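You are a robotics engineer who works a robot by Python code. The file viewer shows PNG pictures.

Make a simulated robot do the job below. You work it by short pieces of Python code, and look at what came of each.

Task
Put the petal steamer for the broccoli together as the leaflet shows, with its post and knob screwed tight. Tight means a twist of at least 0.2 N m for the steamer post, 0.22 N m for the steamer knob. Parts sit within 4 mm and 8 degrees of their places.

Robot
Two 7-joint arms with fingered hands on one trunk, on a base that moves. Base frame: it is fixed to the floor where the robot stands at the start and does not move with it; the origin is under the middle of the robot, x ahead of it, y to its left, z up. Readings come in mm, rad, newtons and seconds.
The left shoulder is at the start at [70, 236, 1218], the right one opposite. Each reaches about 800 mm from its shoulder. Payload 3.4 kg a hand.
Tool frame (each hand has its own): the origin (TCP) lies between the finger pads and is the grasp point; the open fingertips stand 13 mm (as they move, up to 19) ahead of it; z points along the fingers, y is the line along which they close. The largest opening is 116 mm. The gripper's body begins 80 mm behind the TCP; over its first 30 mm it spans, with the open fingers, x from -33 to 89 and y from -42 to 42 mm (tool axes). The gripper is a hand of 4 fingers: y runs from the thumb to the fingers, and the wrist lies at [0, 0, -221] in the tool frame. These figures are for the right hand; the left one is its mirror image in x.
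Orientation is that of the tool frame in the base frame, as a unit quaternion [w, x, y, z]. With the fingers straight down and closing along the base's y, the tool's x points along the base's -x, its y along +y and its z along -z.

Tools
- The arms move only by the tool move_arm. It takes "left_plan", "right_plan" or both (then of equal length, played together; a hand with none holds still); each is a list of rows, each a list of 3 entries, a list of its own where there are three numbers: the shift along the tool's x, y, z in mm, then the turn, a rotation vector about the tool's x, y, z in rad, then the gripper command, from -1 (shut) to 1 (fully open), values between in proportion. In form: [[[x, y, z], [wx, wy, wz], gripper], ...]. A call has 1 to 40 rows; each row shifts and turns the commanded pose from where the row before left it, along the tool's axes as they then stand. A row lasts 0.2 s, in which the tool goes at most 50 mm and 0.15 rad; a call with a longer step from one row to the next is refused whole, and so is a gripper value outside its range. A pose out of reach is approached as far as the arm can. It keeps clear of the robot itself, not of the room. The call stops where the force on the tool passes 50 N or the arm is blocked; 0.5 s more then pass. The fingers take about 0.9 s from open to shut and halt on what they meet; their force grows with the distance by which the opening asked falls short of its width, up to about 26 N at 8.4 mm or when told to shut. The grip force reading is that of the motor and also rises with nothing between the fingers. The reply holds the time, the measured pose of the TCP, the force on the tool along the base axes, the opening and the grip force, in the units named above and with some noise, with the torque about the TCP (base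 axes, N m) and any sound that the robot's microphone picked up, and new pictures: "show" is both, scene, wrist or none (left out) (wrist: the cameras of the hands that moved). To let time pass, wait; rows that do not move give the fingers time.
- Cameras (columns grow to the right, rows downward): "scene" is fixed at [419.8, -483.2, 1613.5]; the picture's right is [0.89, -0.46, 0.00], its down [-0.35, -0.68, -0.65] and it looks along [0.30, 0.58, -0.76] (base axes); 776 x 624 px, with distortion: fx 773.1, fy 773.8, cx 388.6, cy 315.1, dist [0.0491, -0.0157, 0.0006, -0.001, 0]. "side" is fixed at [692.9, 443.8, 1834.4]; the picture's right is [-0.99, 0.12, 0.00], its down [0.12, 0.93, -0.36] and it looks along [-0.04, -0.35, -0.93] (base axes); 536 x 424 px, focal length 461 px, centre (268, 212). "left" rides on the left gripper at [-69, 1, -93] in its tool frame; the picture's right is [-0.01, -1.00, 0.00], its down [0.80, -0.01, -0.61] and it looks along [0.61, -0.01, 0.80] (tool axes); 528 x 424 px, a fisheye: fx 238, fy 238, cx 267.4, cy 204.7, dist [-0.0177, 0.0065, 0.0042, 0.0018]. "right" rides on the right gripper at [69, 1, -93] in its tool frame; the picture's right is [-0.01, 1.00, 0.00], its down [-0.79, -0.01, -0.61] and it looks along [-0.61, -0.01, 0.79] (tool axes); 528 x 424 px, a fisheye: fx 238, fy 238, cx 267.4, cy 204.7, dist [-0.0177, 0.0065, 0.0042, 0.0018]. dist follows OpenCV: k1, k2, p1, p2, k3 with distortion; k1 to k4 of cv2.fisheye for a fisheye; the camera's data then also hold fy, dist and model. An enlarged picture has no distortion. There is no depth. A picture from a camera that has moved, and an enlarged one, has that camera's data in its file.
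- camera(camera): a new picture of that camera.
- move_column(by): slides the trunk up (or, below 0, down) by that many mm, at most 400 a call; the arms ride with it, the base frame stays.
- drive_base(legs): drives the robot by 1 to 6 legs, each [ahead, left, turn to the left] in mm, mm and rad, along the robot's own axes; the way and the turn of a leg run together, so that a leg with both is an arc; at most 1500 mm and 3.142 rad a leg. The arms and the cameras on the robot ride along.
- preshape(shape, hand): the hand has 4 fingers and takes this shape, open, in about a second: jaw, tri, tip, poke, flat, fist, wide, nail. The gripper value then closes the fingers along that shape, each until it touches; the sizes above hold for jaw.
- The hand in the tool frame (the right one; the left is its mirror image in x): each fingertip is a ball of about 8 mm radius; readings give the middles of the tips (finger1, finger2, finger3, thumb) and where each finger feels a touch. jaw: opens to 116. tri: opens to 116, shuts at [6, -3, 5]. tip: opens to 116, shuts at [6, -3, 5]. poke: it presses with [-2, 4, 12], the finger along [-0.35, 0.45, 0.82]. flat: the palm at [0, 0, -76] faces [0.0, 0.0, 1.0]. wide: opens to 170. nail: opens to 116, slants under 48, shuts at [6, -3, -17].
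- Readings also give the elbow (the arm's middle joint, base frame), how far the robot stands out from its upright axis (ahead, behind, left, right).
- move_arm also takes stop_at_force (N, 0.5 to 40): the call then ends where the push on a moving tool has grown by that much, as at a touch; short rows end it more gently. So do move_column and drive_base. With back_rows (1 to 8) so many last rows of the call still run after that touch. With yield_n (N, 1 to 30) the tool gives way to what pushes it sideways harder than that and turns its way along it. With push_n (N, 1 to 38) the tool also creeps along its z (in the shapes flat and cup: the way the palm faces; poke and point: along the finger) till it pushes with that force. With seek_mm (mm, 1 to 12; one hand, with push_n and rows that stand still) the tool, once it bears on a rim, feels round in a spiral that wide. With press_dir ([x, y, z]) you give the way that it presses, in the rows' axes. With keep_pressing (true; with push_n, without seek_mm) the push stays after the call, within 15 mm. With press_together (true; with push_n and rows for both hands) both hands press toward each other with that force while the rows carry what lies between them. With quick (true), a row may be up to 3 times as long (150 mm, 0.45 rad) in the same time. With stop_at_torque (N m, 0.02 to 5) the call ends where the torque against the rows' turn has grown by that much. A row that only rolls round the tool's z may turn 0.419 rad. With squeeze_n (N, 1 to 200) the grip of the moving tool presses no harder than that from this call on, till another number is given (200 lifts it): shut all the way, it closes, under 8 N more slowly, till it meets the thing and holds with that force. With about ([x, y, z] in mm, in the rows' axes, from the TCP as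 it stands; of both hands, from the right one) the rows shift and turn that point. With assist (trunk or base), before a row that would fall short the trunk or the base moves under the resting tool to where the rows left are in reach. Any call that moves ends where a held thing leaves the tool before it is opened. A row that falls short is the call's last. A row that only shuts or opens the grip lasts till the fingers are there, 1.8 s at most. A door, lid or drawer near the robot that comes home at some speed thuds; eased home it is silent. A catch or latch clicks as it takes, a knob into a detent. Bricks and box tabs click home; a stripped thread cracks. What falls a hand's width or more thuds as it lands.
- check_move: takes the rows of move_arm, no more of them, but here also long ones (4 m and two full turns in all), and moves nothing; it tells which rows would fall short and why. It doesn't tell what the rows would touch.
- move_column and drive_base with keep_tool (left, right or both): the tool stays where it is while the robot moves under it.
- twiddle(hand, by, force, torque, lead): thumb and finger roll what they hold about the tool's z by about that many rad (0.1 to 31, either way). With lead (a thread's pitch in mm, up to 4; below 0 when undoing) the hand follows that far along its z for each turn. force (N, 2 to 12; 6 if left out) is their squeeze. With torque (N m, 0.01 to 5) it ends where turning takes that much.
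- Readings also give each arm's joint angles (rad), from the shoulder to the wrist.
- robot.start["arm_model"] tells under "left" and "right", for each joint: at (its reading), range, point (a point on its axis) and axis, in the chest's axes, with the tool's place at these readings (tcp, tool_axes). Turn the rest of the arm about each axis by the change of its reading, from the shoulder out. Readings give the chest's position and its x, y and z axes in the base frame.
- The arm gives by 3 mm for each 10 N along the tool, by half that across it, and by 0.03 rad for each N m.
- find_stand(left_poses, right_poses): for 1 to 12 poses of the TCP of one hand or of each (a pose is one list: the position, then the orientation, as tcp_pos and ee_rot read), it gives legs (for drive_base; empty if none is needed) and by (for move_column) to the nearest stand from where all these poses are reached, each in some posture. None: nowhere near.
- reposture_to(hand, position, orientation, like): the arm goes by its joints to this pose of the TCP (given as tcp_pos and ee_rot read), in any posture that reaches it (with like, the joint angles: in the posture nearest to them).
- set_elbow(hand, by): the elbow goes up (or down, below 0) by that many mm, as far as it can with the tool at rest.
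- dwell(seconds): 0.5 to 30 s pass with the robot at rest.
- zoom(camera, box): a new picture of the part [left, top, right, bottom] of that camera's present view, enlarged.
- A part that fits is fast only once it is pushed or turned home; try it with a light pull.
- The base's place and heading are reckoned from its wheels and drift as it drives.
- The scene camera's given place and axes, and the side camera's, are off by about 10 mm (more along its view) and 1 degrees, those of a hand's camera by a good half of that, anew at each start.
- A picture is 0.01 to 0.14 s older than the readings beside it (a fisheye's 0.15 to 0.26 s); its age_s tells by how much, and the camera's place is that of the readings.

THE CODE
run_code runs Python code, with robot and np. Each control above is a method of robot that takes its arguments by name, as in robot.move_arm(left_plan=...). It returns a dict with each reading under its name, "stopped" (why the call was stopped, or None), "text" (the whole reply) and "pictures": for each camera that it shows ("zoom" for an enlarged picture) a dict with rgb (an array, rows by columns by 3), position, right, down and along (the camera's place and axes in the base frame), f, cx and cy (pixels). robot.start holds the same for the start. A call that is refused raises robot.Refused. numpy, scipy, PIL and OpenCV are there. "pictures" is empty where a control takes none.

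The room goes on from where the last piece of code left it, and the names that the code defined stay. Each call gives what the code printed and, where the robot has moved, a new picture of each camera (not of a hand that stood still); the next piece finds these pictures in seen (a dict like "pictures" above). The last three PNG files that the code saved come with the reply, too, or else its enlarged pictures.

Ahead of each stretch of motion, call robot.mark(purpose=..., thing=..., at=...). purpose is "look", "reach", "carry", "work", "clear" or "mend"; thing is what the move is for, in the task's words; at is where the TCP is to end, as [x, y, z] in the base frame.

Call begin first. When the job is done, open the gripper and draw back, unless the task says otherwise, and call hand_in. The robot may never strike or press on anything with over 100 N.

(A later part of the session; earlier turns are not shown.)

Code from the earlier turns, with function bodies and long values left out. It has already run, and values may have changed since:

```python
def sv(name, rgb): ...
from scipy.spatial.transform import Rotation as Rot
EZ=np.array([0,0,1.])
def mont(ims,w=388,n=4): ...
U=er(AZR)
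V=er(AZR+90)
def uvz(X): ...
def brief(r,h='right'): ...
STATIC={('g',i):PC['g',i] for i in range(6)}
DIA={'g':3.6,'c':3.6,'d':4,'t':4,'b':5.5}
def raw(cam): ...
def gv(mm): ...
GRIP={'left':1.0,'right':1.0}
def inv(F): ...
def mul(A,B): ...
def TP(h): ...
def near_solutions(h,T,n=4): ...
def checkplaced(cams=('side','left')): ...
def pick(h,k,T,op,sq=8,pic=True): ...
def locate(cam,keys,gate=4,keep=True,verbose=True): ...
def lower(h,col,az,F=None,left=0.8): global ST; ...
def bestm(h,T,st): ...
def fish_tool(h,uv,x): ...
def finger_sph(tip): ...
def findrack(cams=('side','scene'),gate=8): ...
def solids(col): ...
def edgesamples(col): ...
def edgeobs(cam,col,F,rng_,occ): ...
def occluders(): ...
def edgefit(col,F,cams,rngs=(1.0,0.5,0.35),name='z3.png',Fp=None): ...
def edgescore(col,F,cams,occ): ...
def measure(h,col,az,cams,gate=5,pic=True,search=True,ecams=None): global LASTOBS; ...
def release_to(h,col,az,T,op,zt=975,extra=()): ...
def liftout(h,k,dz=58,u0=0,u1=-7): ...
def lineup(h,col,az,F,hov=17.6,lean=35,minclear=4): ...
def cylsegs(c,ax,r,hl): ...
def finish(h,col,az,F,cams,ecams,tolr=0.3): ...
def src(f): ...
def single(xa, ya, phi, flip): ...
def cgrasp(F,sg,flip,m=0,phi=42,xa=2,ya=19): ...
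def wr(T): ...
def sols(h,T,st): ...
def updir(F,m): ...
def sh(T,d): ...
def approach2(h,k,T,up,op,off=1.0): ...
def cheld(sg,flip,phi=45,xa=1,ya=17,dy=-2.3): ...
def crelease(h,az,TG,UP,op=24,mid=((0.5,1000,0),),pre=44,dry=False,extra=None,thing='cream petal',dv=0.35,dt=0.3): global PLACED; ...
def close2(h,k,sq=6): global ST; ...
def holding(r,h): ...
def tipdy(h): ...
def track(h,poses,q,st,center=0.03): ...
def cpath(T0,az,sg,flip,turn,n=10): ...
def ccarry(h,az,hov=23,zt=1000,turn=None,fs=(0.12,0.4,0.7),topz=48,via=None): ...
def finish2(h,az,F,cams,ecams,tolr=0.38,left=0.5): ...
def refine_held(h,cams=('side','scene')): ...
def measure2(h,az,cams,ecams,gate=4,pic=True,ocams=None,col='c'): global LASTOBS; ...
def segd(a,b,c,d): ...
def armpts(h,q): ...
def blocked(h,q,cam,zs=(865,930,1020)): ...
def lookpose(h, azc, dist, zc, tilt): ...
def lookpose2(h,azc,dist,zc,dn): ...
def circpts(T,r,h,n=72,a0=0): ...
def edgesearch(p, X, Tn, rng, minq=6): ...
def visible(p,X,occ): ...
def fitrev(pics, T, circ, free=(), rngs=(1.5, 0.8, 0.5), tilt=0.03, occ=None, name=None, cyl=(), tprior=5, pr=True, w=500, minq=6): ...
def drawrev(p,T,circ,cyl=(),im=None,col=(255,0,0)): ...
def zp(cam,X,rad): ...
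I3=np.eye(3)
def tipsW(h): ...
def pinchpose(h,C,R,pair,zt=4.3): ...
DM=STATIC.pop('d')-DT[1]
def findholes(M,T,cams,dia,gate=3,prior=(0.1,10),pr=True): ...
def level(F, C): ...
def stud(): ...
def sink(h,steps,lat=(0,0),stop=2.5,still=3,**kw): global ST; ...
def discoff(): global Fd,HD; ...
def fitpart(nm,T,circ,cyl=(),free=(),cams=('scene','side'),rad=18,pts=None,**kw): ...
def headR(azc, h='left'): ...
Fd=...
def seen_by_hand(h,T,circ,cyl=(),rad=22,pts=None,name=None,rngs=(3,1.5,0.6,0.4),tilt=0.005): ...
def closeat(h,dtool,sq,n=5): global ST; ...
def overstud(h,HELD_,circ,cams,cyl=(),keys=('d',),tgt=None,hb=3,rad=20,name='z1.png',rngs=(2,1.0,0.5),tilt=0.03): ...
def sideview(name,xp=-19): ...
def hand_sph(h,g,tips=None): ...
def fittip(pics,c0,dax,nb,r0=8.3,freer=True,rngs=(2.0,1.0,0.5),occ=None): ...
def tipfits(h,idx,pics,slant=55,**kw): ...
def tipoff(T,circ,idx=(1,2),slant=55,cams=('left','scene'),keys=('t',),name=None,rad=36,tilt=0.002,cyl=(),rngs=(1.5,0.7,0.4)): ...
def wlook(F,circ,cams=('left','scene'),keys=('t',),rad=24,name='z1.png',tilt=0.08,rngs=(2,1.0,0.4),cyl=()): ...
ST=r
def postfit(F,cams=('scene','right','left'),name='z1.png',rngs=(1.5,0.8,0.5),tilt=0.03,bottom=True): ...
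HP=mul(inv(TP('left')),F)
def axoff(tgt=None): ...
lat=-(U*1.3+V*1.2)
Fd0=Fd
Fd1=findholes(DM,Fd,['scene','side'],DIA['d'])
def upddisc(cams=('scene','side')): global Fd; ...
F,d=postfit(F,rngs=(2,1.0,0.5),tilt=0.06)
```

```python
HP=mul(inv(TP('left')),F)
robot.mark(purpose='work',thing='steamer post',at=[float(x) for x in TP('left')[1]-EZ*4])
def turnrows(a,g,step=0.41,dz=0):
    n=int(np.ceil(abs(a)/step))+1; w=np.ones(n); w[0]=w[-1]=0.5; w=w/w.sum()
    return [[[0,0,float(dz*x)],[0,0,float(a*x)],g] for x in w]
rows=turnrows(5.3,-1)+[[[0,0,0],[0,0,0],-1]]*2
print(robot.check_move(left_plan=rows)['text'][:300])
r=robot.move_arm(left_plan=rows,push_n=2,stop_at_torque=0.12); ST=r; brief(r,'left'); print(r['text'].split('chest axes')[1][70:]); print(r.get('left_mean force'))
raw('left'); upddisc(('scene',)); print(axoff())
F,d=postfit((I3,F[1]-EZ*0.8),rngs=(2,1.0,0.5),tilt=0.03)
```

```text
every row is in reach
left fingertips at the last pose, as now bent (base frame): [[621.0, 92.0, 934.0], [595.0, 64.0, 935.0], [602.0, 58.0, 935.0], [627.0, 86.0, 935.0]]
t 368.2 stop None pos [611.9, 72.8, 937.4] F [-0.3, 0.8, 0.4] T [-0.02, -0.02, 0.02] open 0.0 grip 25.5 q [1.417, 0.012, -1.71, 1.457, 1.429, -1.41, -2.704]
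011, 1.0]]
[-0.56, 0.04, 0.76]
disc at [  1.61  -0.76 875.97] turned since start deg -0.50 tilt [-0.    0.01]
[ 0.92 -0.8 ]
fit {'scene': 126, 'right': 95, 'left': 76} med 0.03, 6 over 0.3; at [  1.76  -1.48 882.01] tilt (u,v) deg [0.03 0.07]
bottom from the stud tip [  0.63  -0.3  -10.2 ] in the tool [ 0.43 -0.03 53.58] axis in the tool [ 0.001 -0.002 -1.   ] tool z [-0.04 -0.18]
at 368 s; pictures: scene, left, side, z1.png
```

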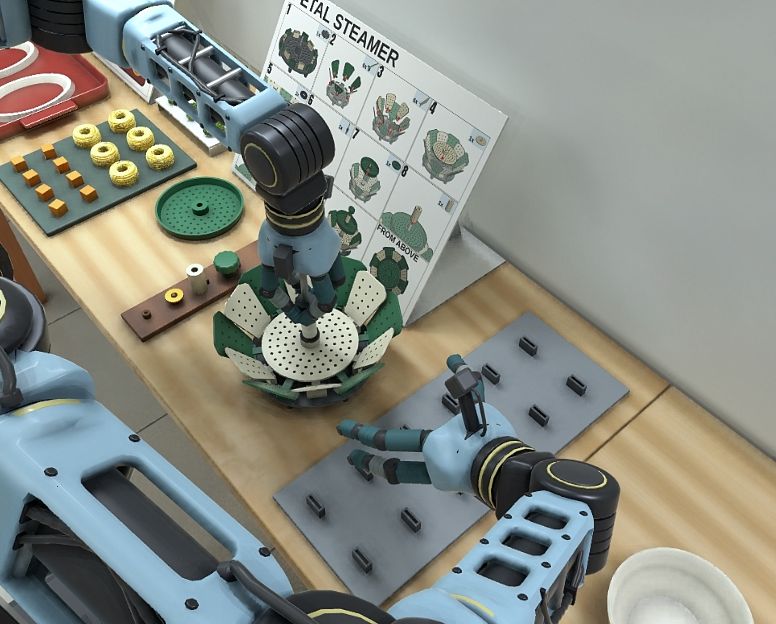

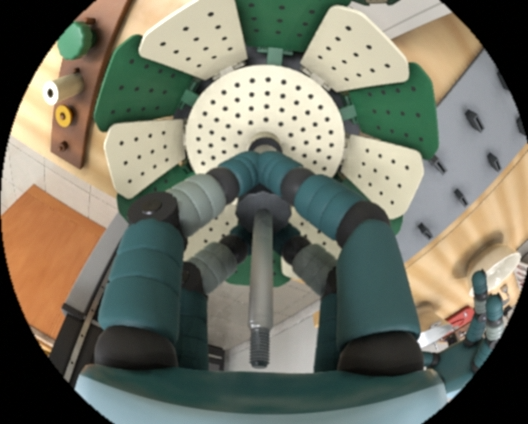

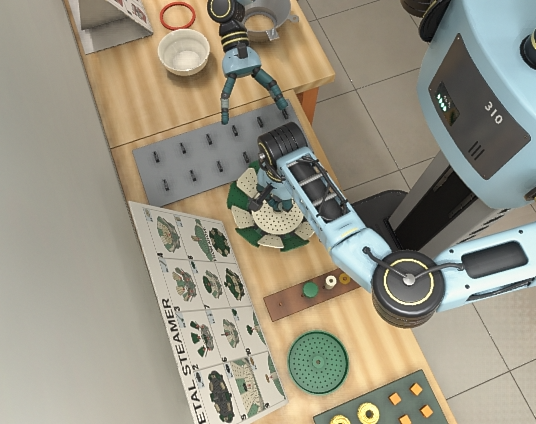

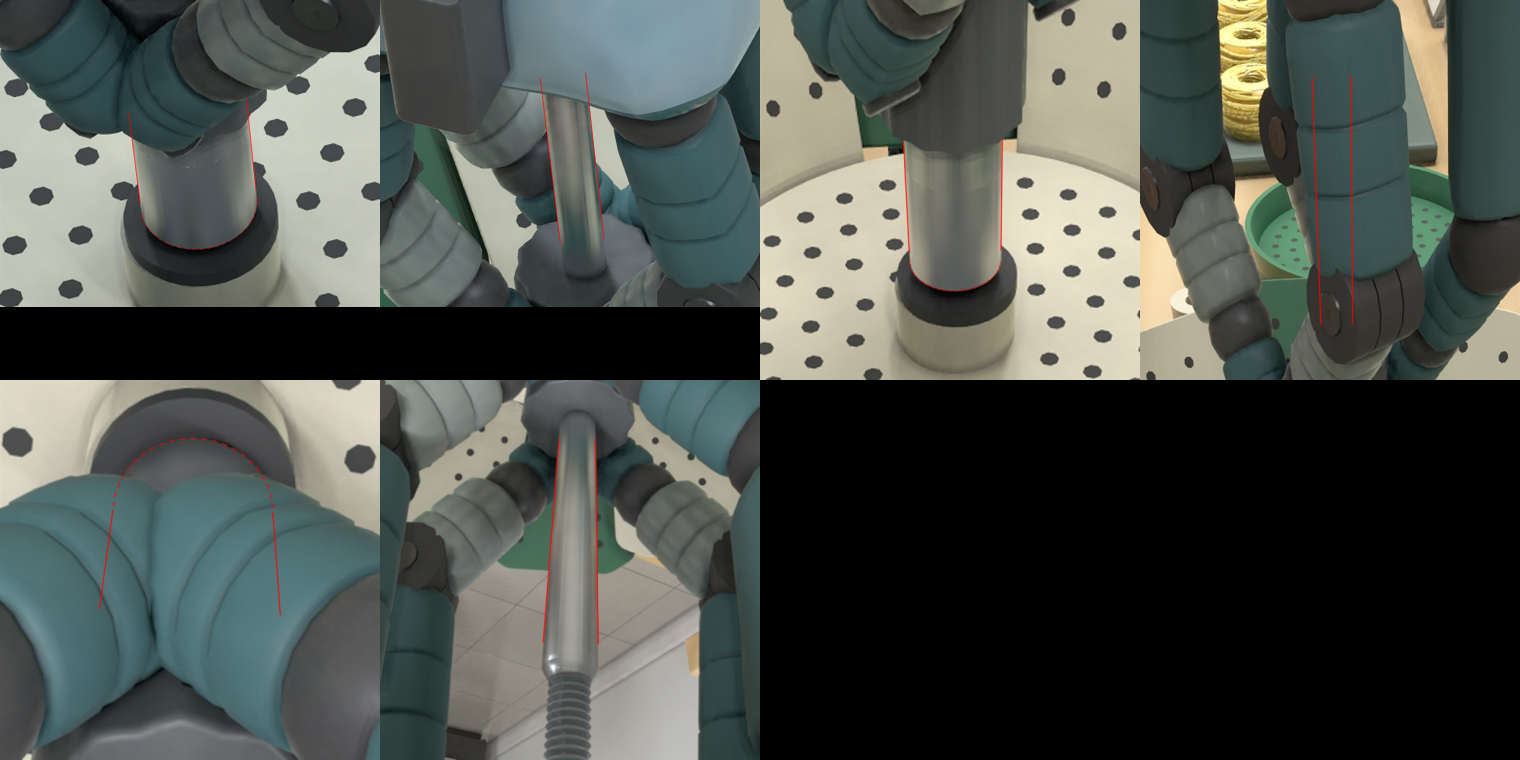

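```python
def stroke(a=5.4,op=16,tq=0.1,push=2,back=None,lat=(0,0,0),h='left'):
    global ST
    back=a if back is None else back
    rows=[[[0,0,0],[0,0,0],gv(op)]]+turnrows(-back,gv(op))+[[[float(x) for x in lat],[0,0,0],gv(op)]]*int(any(lat))+[[[0,0,0],[0,0,0],-1]]
    r=robot.move_arm(**{h+'_plan':rows}); ST=r; GRIP[h]=-1; brief(r,h)
    if r['stopped']: return r
    r=robot.move_arm(**{h+'_plan':turnrows(a,-1)+[[[0,0,0],[0,0,0],-1]]*1},push_n=push,stop_at_torque=tq); ST=r; brief(r,h); raw(h)
    for l in r['text'].split('\n'):
        if 'sound' in l or 'heard' in l: print(l)
    return r
r=stroke(5.4)
upddisc(('scene',)); print(axoff())
F,d=postfit((I3,F[1]-EZ*0.8),rngs=(2,1.0,0.5),tilt=0.03); print('gap',F[1][2]-Fd[1][2]-3)
```

```text
t 373.7 stop None pos [613.0, 74.0, 936.0] F [0.0, -0.9, 0.5] T [0.02, -0.02, -0.03] open 0.0 grip 19.4 q [1.08, 0.002, -1.358, 1.461, 1.054, -1.702, 2.601]
t 377.4 stop None pos [613.0, 75.2, 934.8] F [-0.3, 1.3, 1.0] T [0.0, 0.0, 0.02] open 0.0 grip 26.0 q [1.358, 0.021, -1.655, 1.456, 1.367, -1.457, -2.714]
disc at [  2.82  -0.21 875.94] turned since start deg -2.01 tilt [-0.01  0.01]
[1.   0.13]
fit {'scene': 124, 'right': 91, 'left': 68} med 0.03, 12 over 0.3; at [  3.    -0.87 881.1 ] tilt (u,v) deg [0.04 0.07]
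bottom from the stud tip [  1.86   0.31 -11.12] in the tool [ 0.29 -0.77 52.29] axis in the tool [ 0.001 -0.001 -1.   ] tool z [-0.06 -0.13]
gap 2.1519534592583796
at 377 s; pictures: scene, side, z1.png
```

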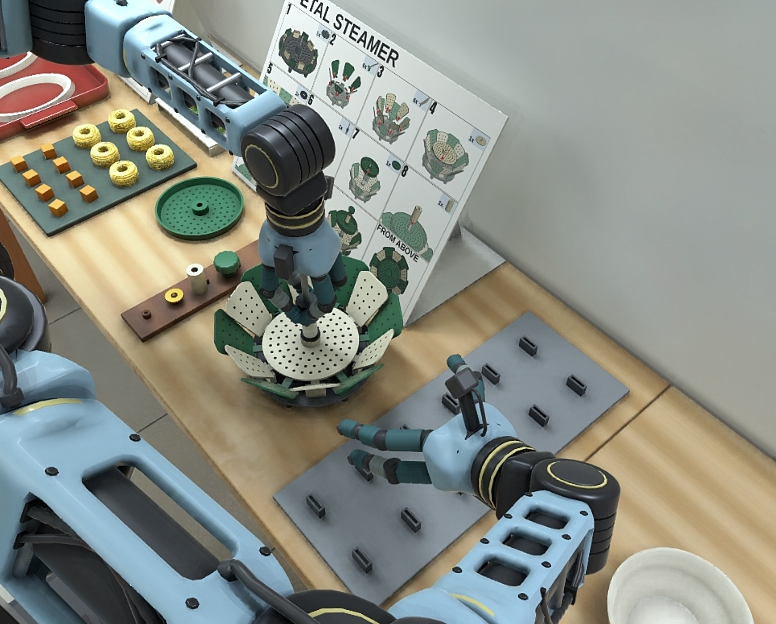

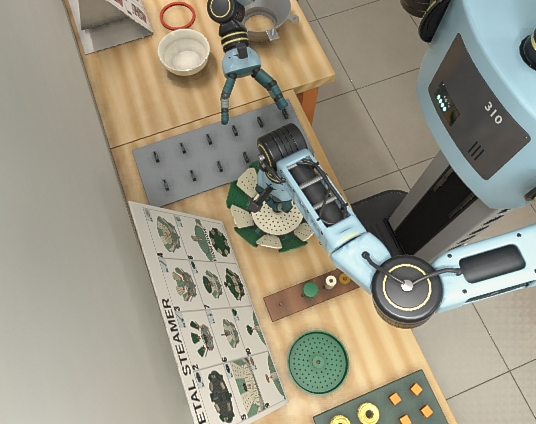

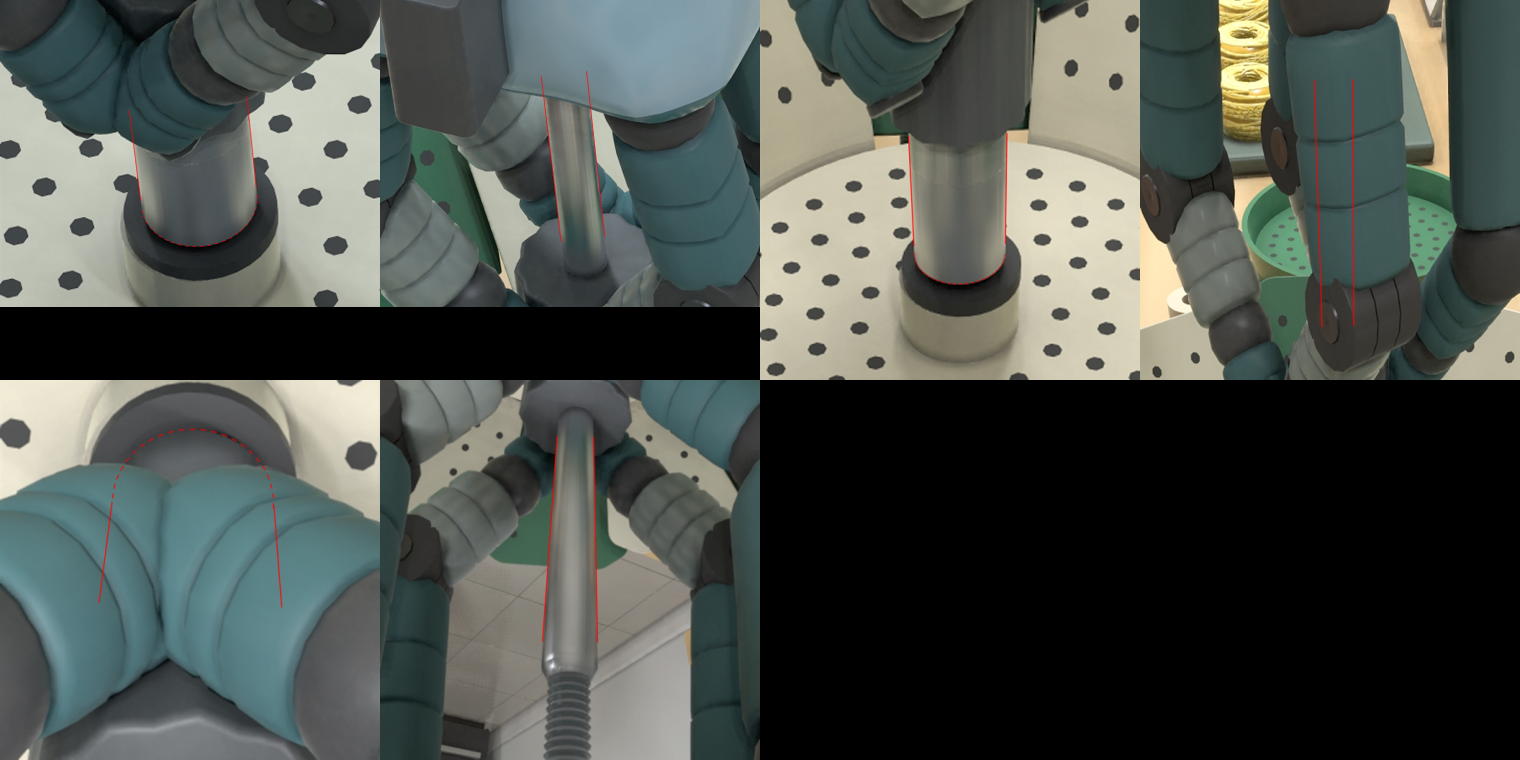

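```python
for i in range(2):
    r=stroke(5.4,push=3)
    upddisc(('scene',)); print(axoff())
    F,d=postfit((I3,np.r_[(Fd[1]-V*0.65+U*0.17)[:2],F[1][2]-0.86]),rngs=(2,1.0,0.5),tilt=0.03); print('gap',F[1][2]-Fd[1][2]-3)
    if r['stopped']: break
```

```text
t 383.0 stop None pos [613.3, 74.7, 934.6] F [0.0, 1.1, 0.3] T [-0.03, -0.03, 0.03] open 0.0 grip 17.8 q [0.908, -0.054, -1.178, 1.45, 0.831, -1.831, 2.496]
t 386.7 stop None pos [612.4, 73.6, 932.8] F [-0.3, -2.4, 2.9] T [0.02, 0.0, 0.06] open 0.0 grip 26.0 q [1.311, 0.03, -1.613, 1.461, 1.316, -1.485, -2.721]
disc at [  1.87  -0.08 875.92] turned since start deg -2.55 tilt [-0.01  0.01]
[1.06 0.28]
fit {'scene': 116, 'right': 92, 'left': 70} med 0.03, 19 over 0.3; at [  2.06  -0.7  880.23] tilt (u,v) deg [0.   0.04]
bottom from the stud tip [  0.93   0.48 -11.98] in the tool [ 0.39  0.16 50.57] axis in the tool [ 0.005 -0.006 -1.   ] tool z [-0.06 -0.45]
gap 1.306273669549114
t 392.2 stop None pos [612.2, 74.5, 930.4] F [1.4, -1.2, 0.6] T [-0.05, 0.03, -0.01] open 0.0 grip 23.4 q [0.778, -0.098, -1.054, 1.464, 0.656, -1.895, 2.403]
t 395.9 stop None pos [610.4, 74.6, 929.6] F [0.7, 0.6, 1.8] T [0.0, 0.0, 0.03] open 0.0 grip 26.1 q [1.274, 0.026, -1.587, 1.452, 1.279, -1.511, -2.731]
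disc at [  1.75  -0.01 876.82] turned since start deg -3.36 tilt [0.03 0.05]
[0.99 1.24]
fit {'scene': 108, 'right': 92, 'left': 73} med 0.04, 23 over 0.3; at [  1.87  -0.51 880.36] tilt (u,v) deg [-0.04 -0.04]
bottom from the stud tip [  0.73   0.67 -11.85] in the tool [ 0.45 -0.44 47.71] axis in the tool [ 0.005  0.001 -1.   ] tool z [-0.21 -0.08]
gap 0.5391711608735932
at 396 s; pictures: scene, left, side, z1.png
```

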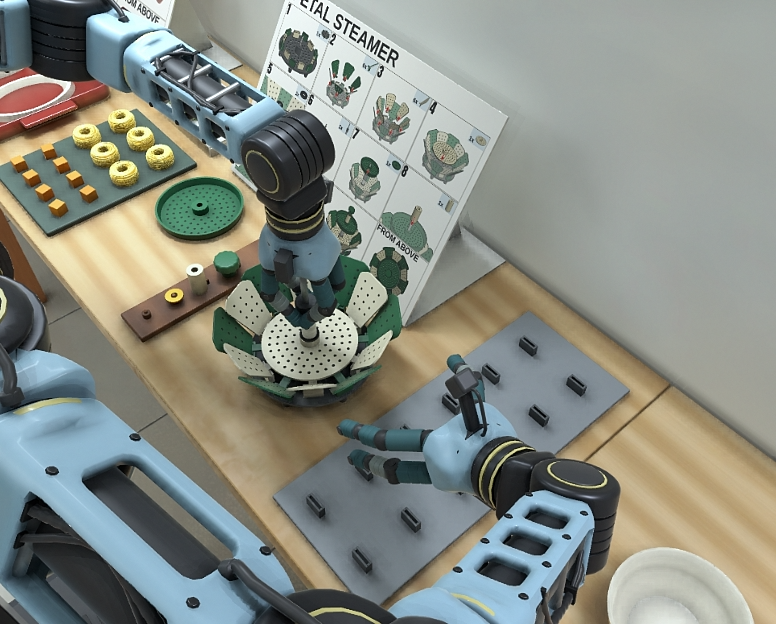

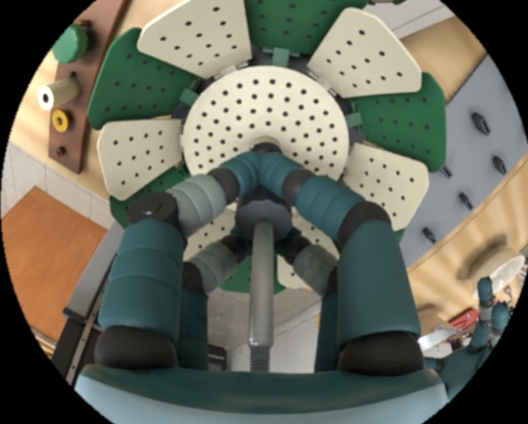

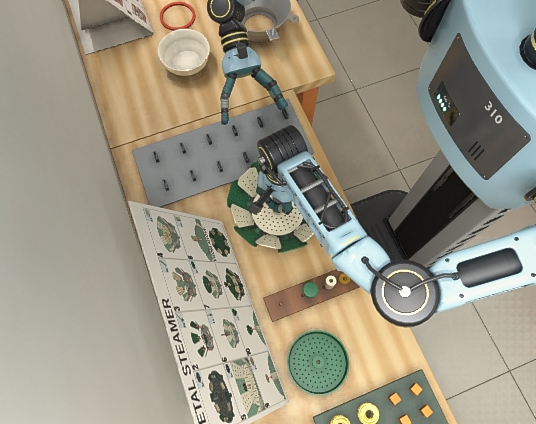

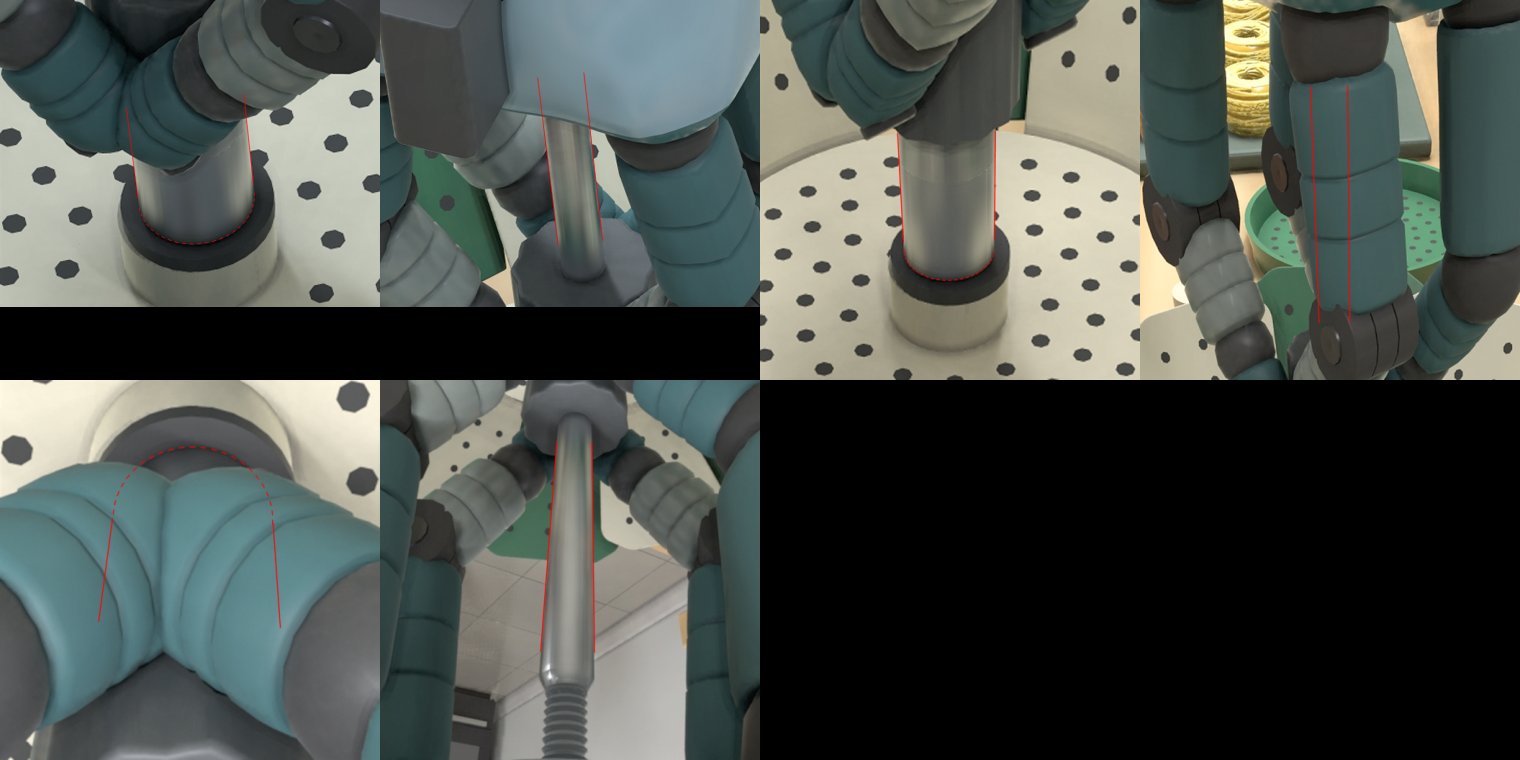

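```python
rows=[[[0,0,0],[0,0,0],gv(16)]]+turnrows(-5.0,gv(16),dz=-1.0)+[[[0,0,0],[0,0,0],-1]]
r=robot.move_arm(left_plan=rows); ST=r; brief(r,'left'); print(uvz(np.array(r['left_elbow'])))
q7a=r['left_joint angles'][6]; Ra=TP('left')[0]
rows=[[[0,0,0],[0,0,a],-1] for a in [0.15,0.3,0.35,0.35,0.35,0.3,0.25,0.2]+[0.13]*21]+[[[0,0,0],[0,0,0],-1]]*2
r=robot.move_arm(left_plan=rows,push_n=12,stop_at_torque=0.2); ST=r; brief(r,'left'); raw('left')
print([l for l in r['text'].split('\n') if any(k in l for k in ('sound','heard','mean','stopped'))])
Rb=TP('left')[0]; print('turned',(-np.arctan2((Rb@Ra.T)[1,0],(Rb@Ra.T)[0,0]))%(2*np.pi))
upddisc(('scene',)); print(axoff())
F,d=postfit((I3,np.r_[(Fd[1]-V*0.65+U*0.17)[:2],Fd[1][2]+3]),rngs=(2,1.0,0.5),tilt=0.03); print('gap',F[1][2]-Fd[1][2]-3)
```

```text
t 401.7 stop None pos [610.3, 74.3, 928.6] F [0.8, -0.4, 0.0] T [0.0, -0.03, -0.03] open 0.0 grip 18.1 q [0.792, -0.091, -1.079, 1.468, 0.675, -1.888, 2.025]
[-126.642  268.805 1074.8  ]
t 408.2 stop None pos [610.5, 74.5, 923.6] F [1.7, 0.7, 11.4] T [0.07, 0.09, 0.06] open 0.0 grip 26.2 q [1.258, 0.024, -1.581, 1.445, 1.265, -1.513, -2.717]
['left_mean force: [1.93, 0.21, 11.48]', 'right_mean force: [0.27, 0.02, 0.08]']
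turned 6.2804354848785025
disc at [  0.9    1.04 875.86] turned since start deg -3.55 tilt [-0.01  0.  ]
[ 0.53 -0.43]
fit {'scene': 78, 'right': 82, 'left': 67} med 0.04, 23 over 0.3; at [  1.05   0.48 880.18] tilt (u,v) deg [-0.08 -0.07]
bottom from the stud tip [ -0.08   1.66 -12.03] in the tool [ 0.12  0.45 42.71] axis in the tool [ 0.006 -0.004 -1.   ] tool z [-0.09 -0.31]
gap 1.3155499123212167
at 408 s; pictures: scene, left, side, z1.png
```

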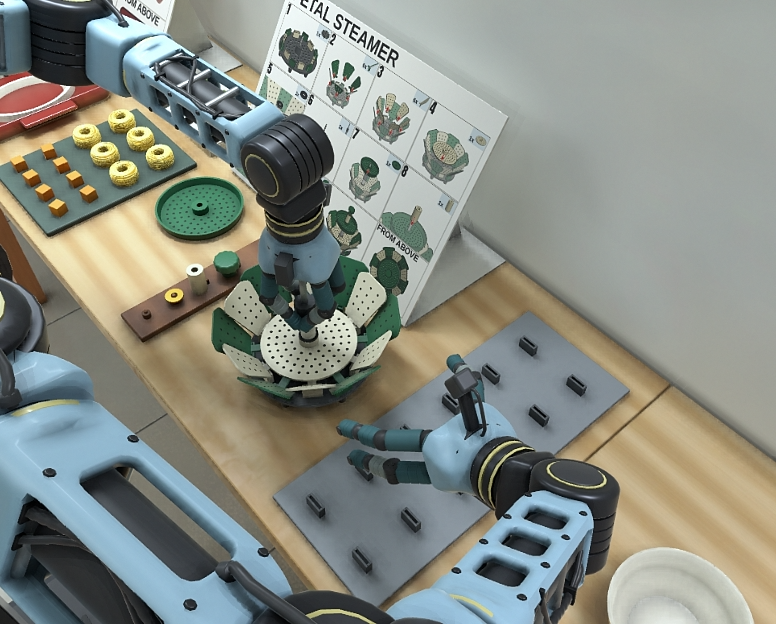

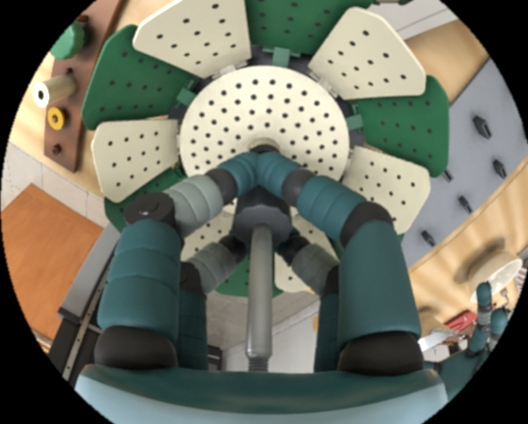

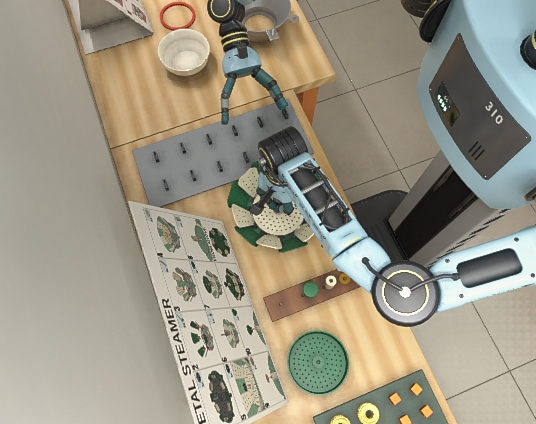

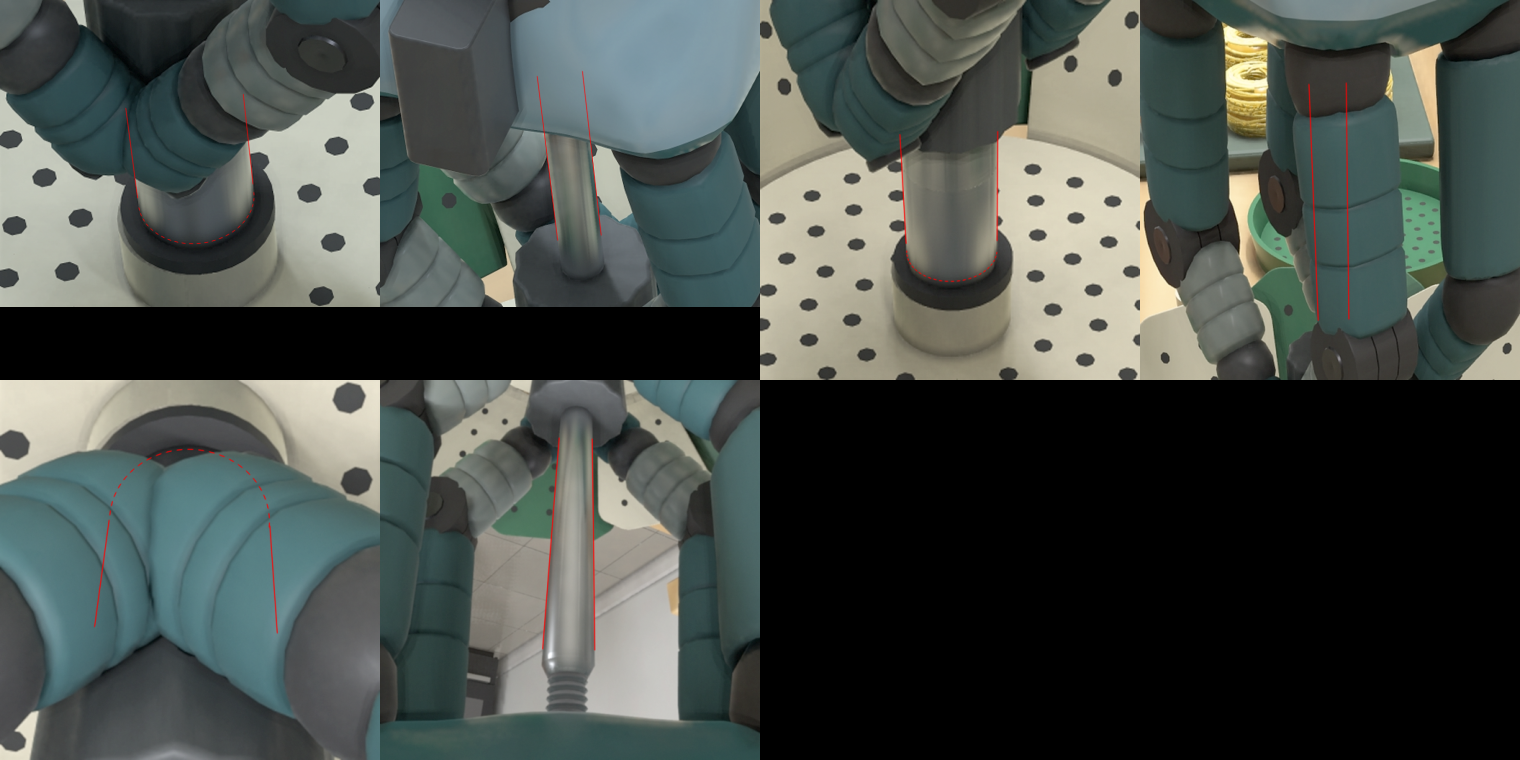

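```python
A=np.r_[F[1][:2],Fd[1][2]+3]
ims=[]
for c in ('scene','right'):
    p=zp(c,[A-EZ*4,A+EZ*4],13); im=p['rgb'].copy()
    ims.append(im.copy())
    ims.append(drawrev(p,(I3,A),[[9,0,'near'],[12,0,'near'],[12,-3,'near']],im=im))
sv('z1.png',mont(ims,700,2)); print(ST['left_fingertips'])
```

```text
[[-19.1, 5.6, 4.0], [18.3, 4.0, 3.6], [19.9, -5.0, 3.9], [-18.6, -2.7, 3.5]]
at 408 s; pictures: z1.png
```

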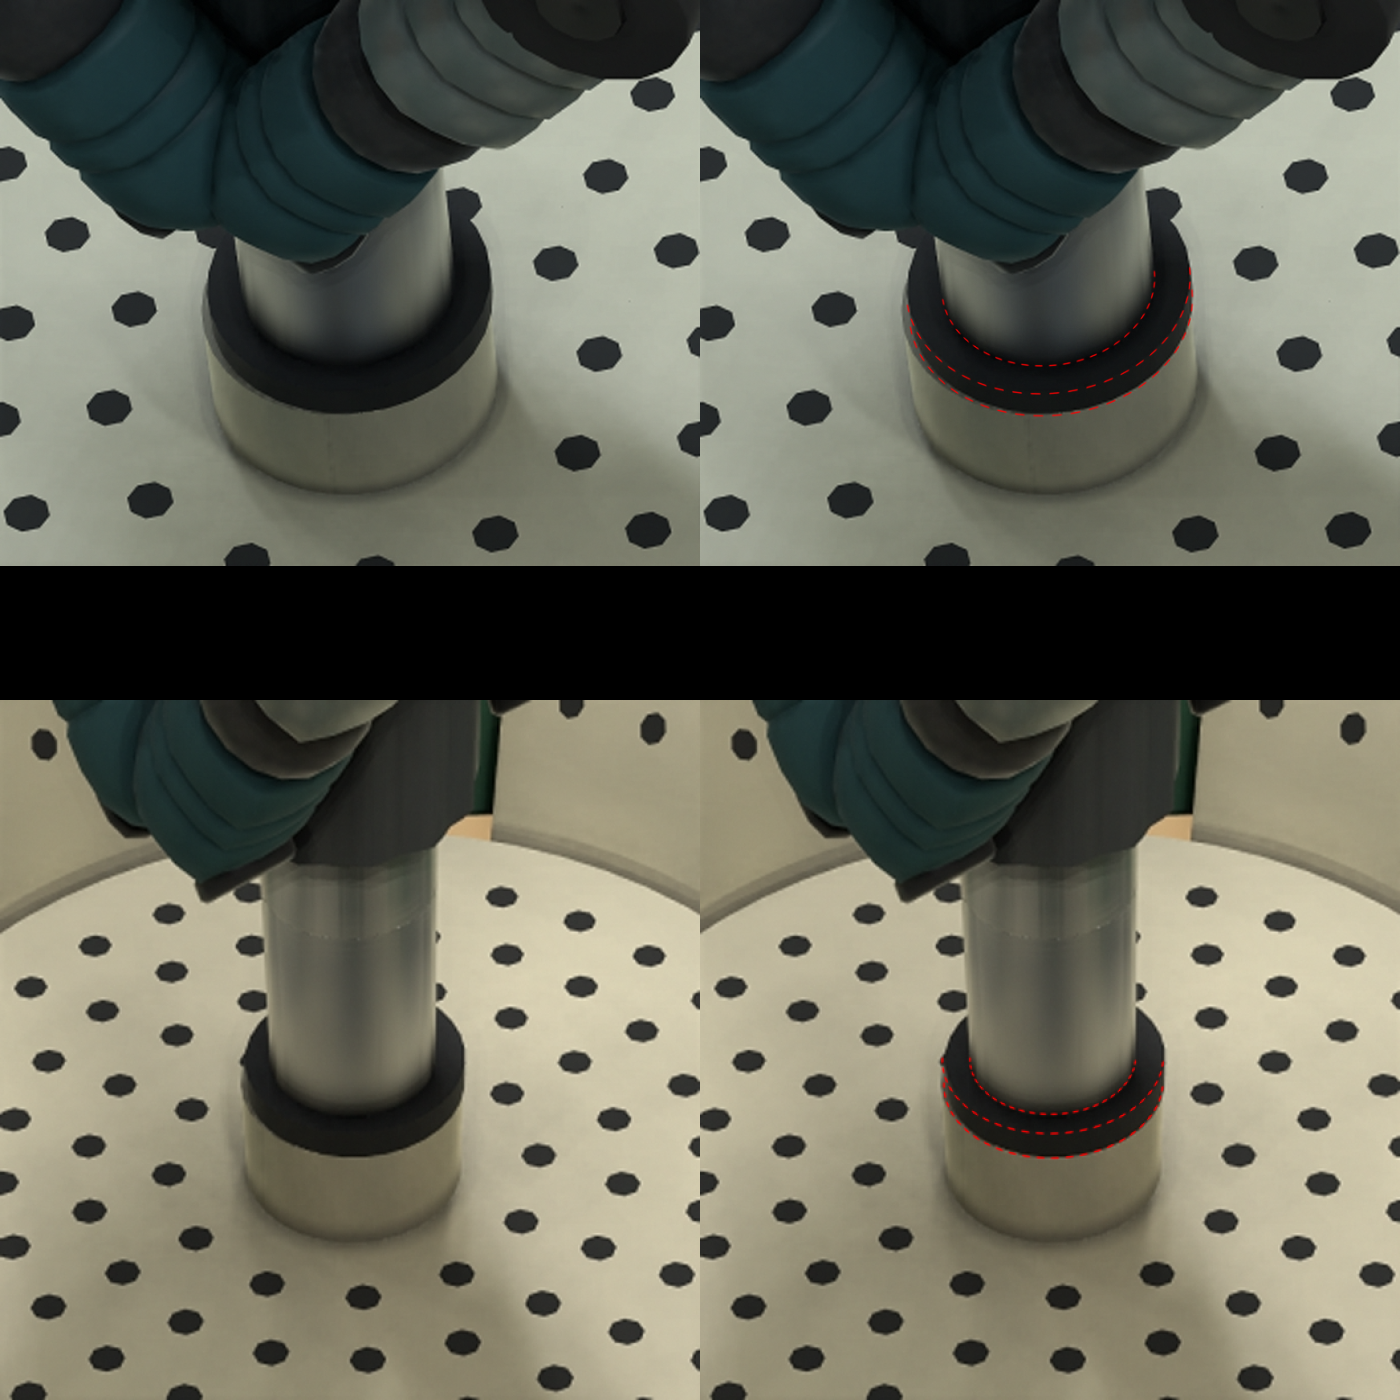

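```python
HP=mul(inv(TP('left')),(I3,A)); print(HP[1])
rows=[[[0,0,-2.5],[0,0,0],gv(38)],[[0,0,-3.0],[0,0,0],gv(38)]]+turnrows(-2.0,gv(38))+[[[9.5,0,0],[0,0,0],gv(38)]]*2+[[[0,0,0],[0,0,0],gv(38)]]*3
r=robot.move_arm(left_plan=rows); ST=r; GRIP['left']=gv(38); brief(r,'left'); raw('left'); print(r['left_fingertips'])
upddisc(('scene','right') if False else ('scene',))
F,d=postfit((I3,A),rngs=(1.5,0.8,0.5),tilt=0.01,bottom=False)
print(list(robot.camera(camera='side').keys()))
```

```text
[ 0.114  0.458 44.022]
t 411.6 stop None pos [628.1, 67.2, 926.4] F [-0.1, -0.3, 0.4] T [-0.04, -0.01, -0.01] open 38.8 grip 0.0 q [1.107, -0.044, -1.391, 1.342, 1.072, -1.635, -0.822]
[[-19.4, 26.9, 5.0], [18.8, 27.1, 3.8], [18.8, -26.4, 5.1], [-18.8, -26.8, 5.3]]
disc at [  0.88   1.   875.92] turned since start deg -3.50 tilt [-0.01  0.01]
fit {'scene': 28, 'right': 101, 'left': 79} med 0.05, 24 over 0.3; at [  1.05   0.44 878.86] tilt (u,v) deg [-0.04 -0.03]
bottom from the stud tip [ -0.09   1.62 -13.35] in the tool [-18.44  -1.93  45.83] axis in the tool [ 0.003  0.003 -1.   ] tool z [ 0.07 -0.22]
['stopped', 'text', 'taken', 'pictures']
at 412 s; pictures: scene, left, side, z1.png
```

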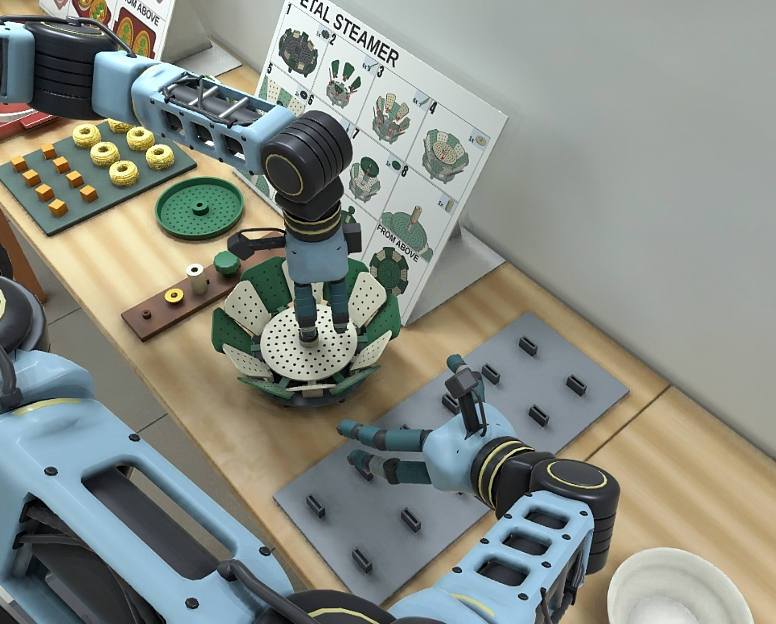

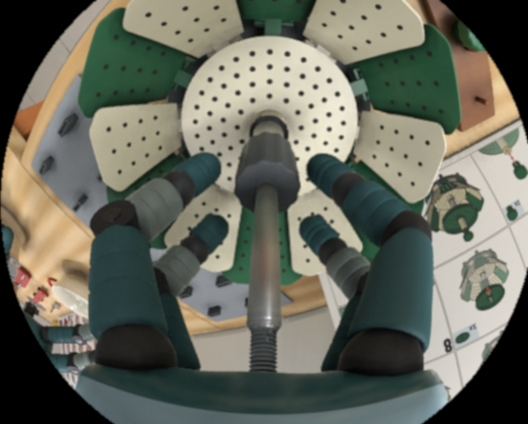

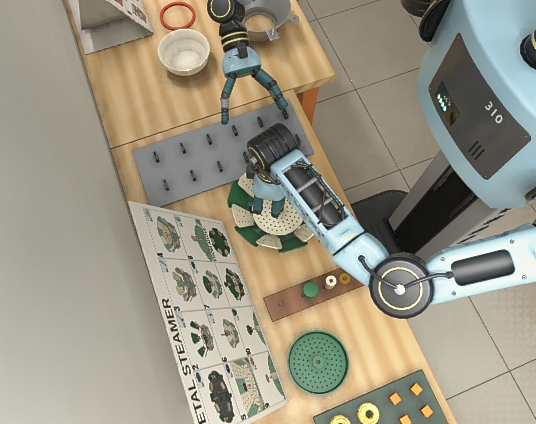

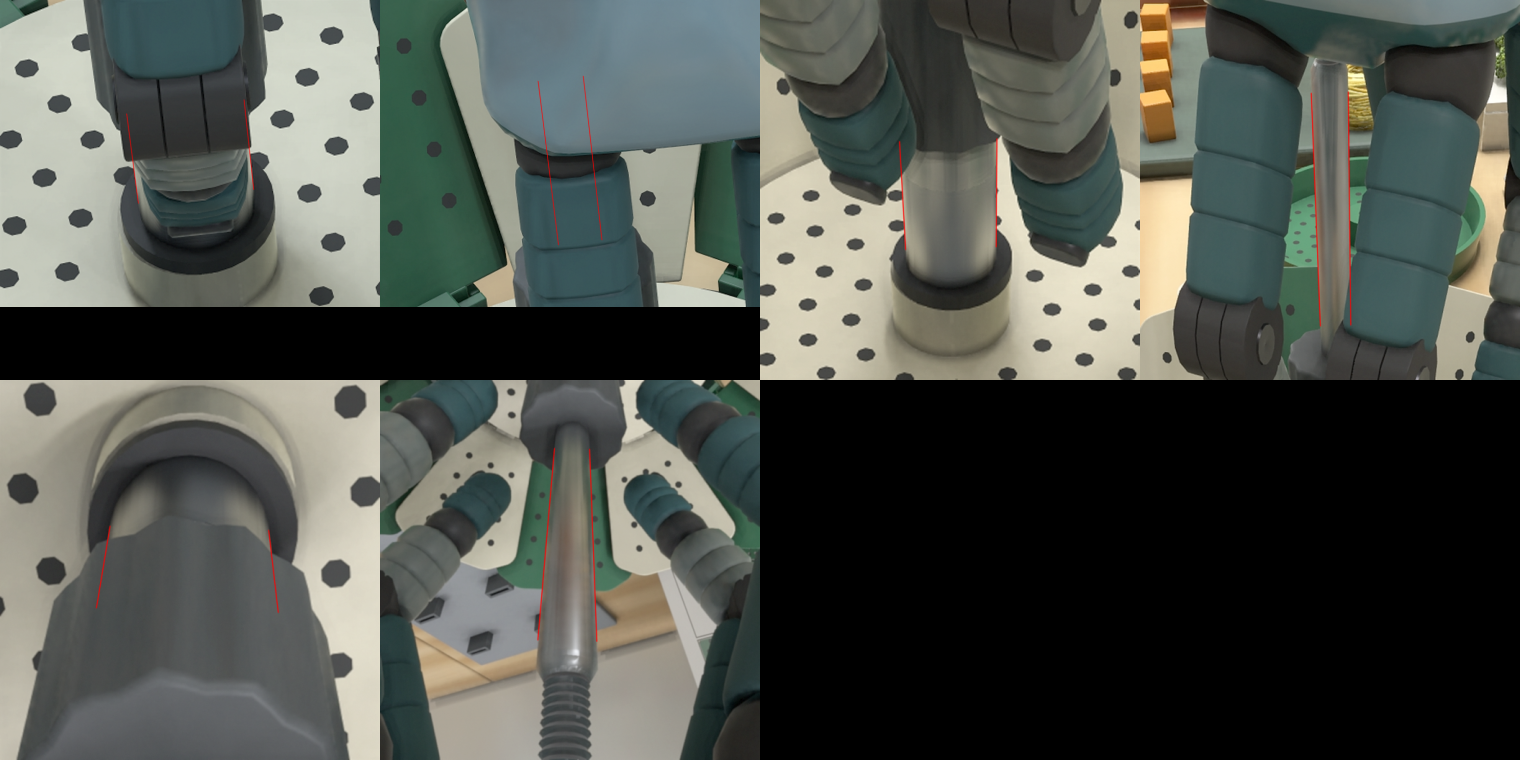

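```python
A=np.r_[F[1][:2],878.9]
r=closeat('left',(0.4,-1.5,1.0),200,n=3)
locate('left',['d'],4,keep=False); upddisc(('scene',))
F,d=postfit((I3,A),rngs=(1.5,0.8,0.5),tilt=0.01,bottom=False,name=None)
def flute(cam='left',h=60,r=13):
    p=zp(cam,A+EZ*h,r+6); return p
pA=flute(); sv('z1.png',pA['rgb'])
```

```text
t 413.6 stop None pos [628.9, 67.8, 925.7] F [-2.3, -0.8, 4.3] T [0.1, 0.0, 0.03] open 15.1 grip 9.1 q [1.107, -0.044, -1.393, 1.335, 1.07, -1.634, -0.827]
[[-18.6, 20.1, 4.9], [18.7, 7.8, 5.2], [19.4, -6.1, 4.7], [-18.6, -21.4, 4.8]] None [-1.84, -1.04, 4.5]
locate left {'d': 54} med 0.011 max 0.21 rot [-1.3  3.1  0.7] shift [-0.72 -0.1  -0.43] at pts [ 0.39 -0.29  0.4 ]
disc at [  0.9    1.01 875.91] turned since start deg -3.49 tilt [-0.    0.01]
fit {'scene': 48, 'right': 110, 'left': 79} med 0.05, 22 over 0.3; at [  1.03   0.47 878.9 ] tilt (u,v) deg [ 0.   -0.05]
bottom from the stud tip [ -0.1    1.65 -13.31] in the tool [-19.39  -0.53  44.73] axis in the tool [ 0.005 -0.    -1.   ] tool z [ 0.23 -0.08]
at 414 s; pictures: scene, left, side, z1.png
```

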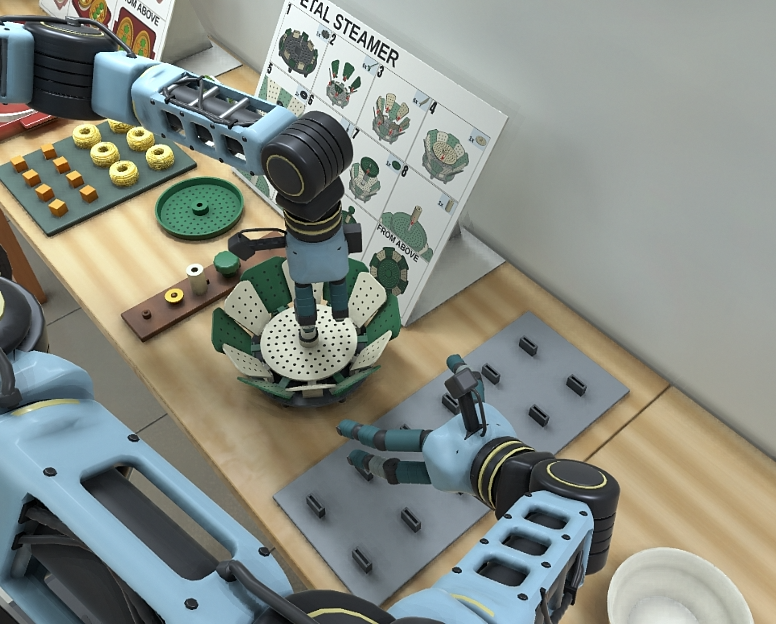

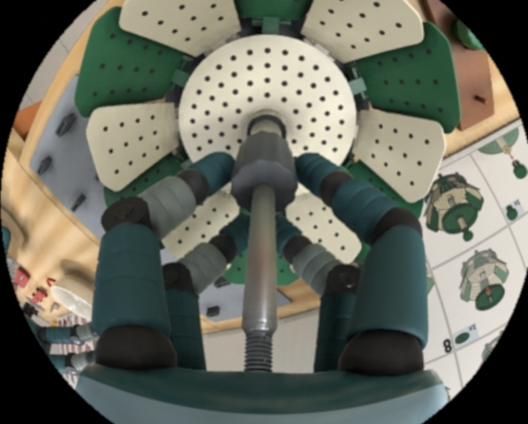

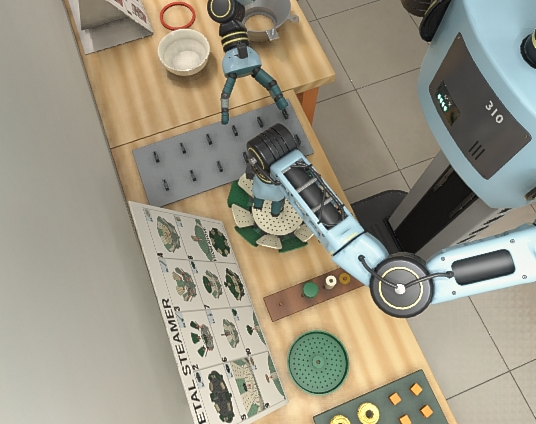

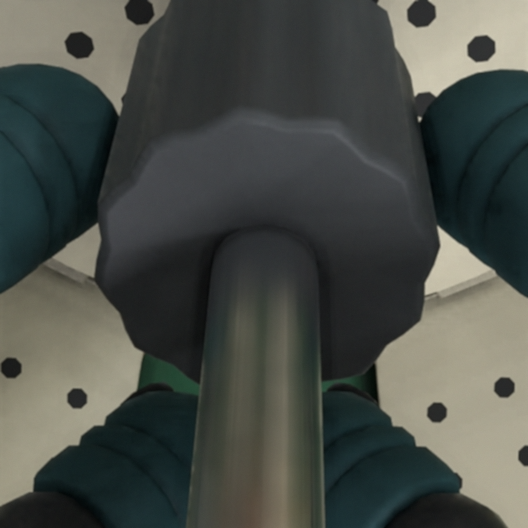

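```python
r=robot.move_arm(left_plan=[[[0,0,0],[0,0,0],-1]]*4,squeeze_n=200); ST=r; brief(r,'left'); print(r['left_fingertips'],r['left_mean force']); print(r['text'].split('chest axes')[1][80:])
```

```text
t 414.6 stop None pos [629.2, 67.9, 925.3] F [-1.2, -0.5, 3.2] T [0.03, -0.05, 0.02] open 13.6 grip 26.4 q [1.107, -0.044, -1.393, 1.337, 1.07, -1.632, -0.827]
[[-19.0, 16.6, 3.6], [19.0, 6.2, 3.9], [18.6, -4.4, 3.8], [-18.3, -18.0, 4.9]] [-1.29, -0.51, 4.27]
at 415 s; pictures: scene, side
```

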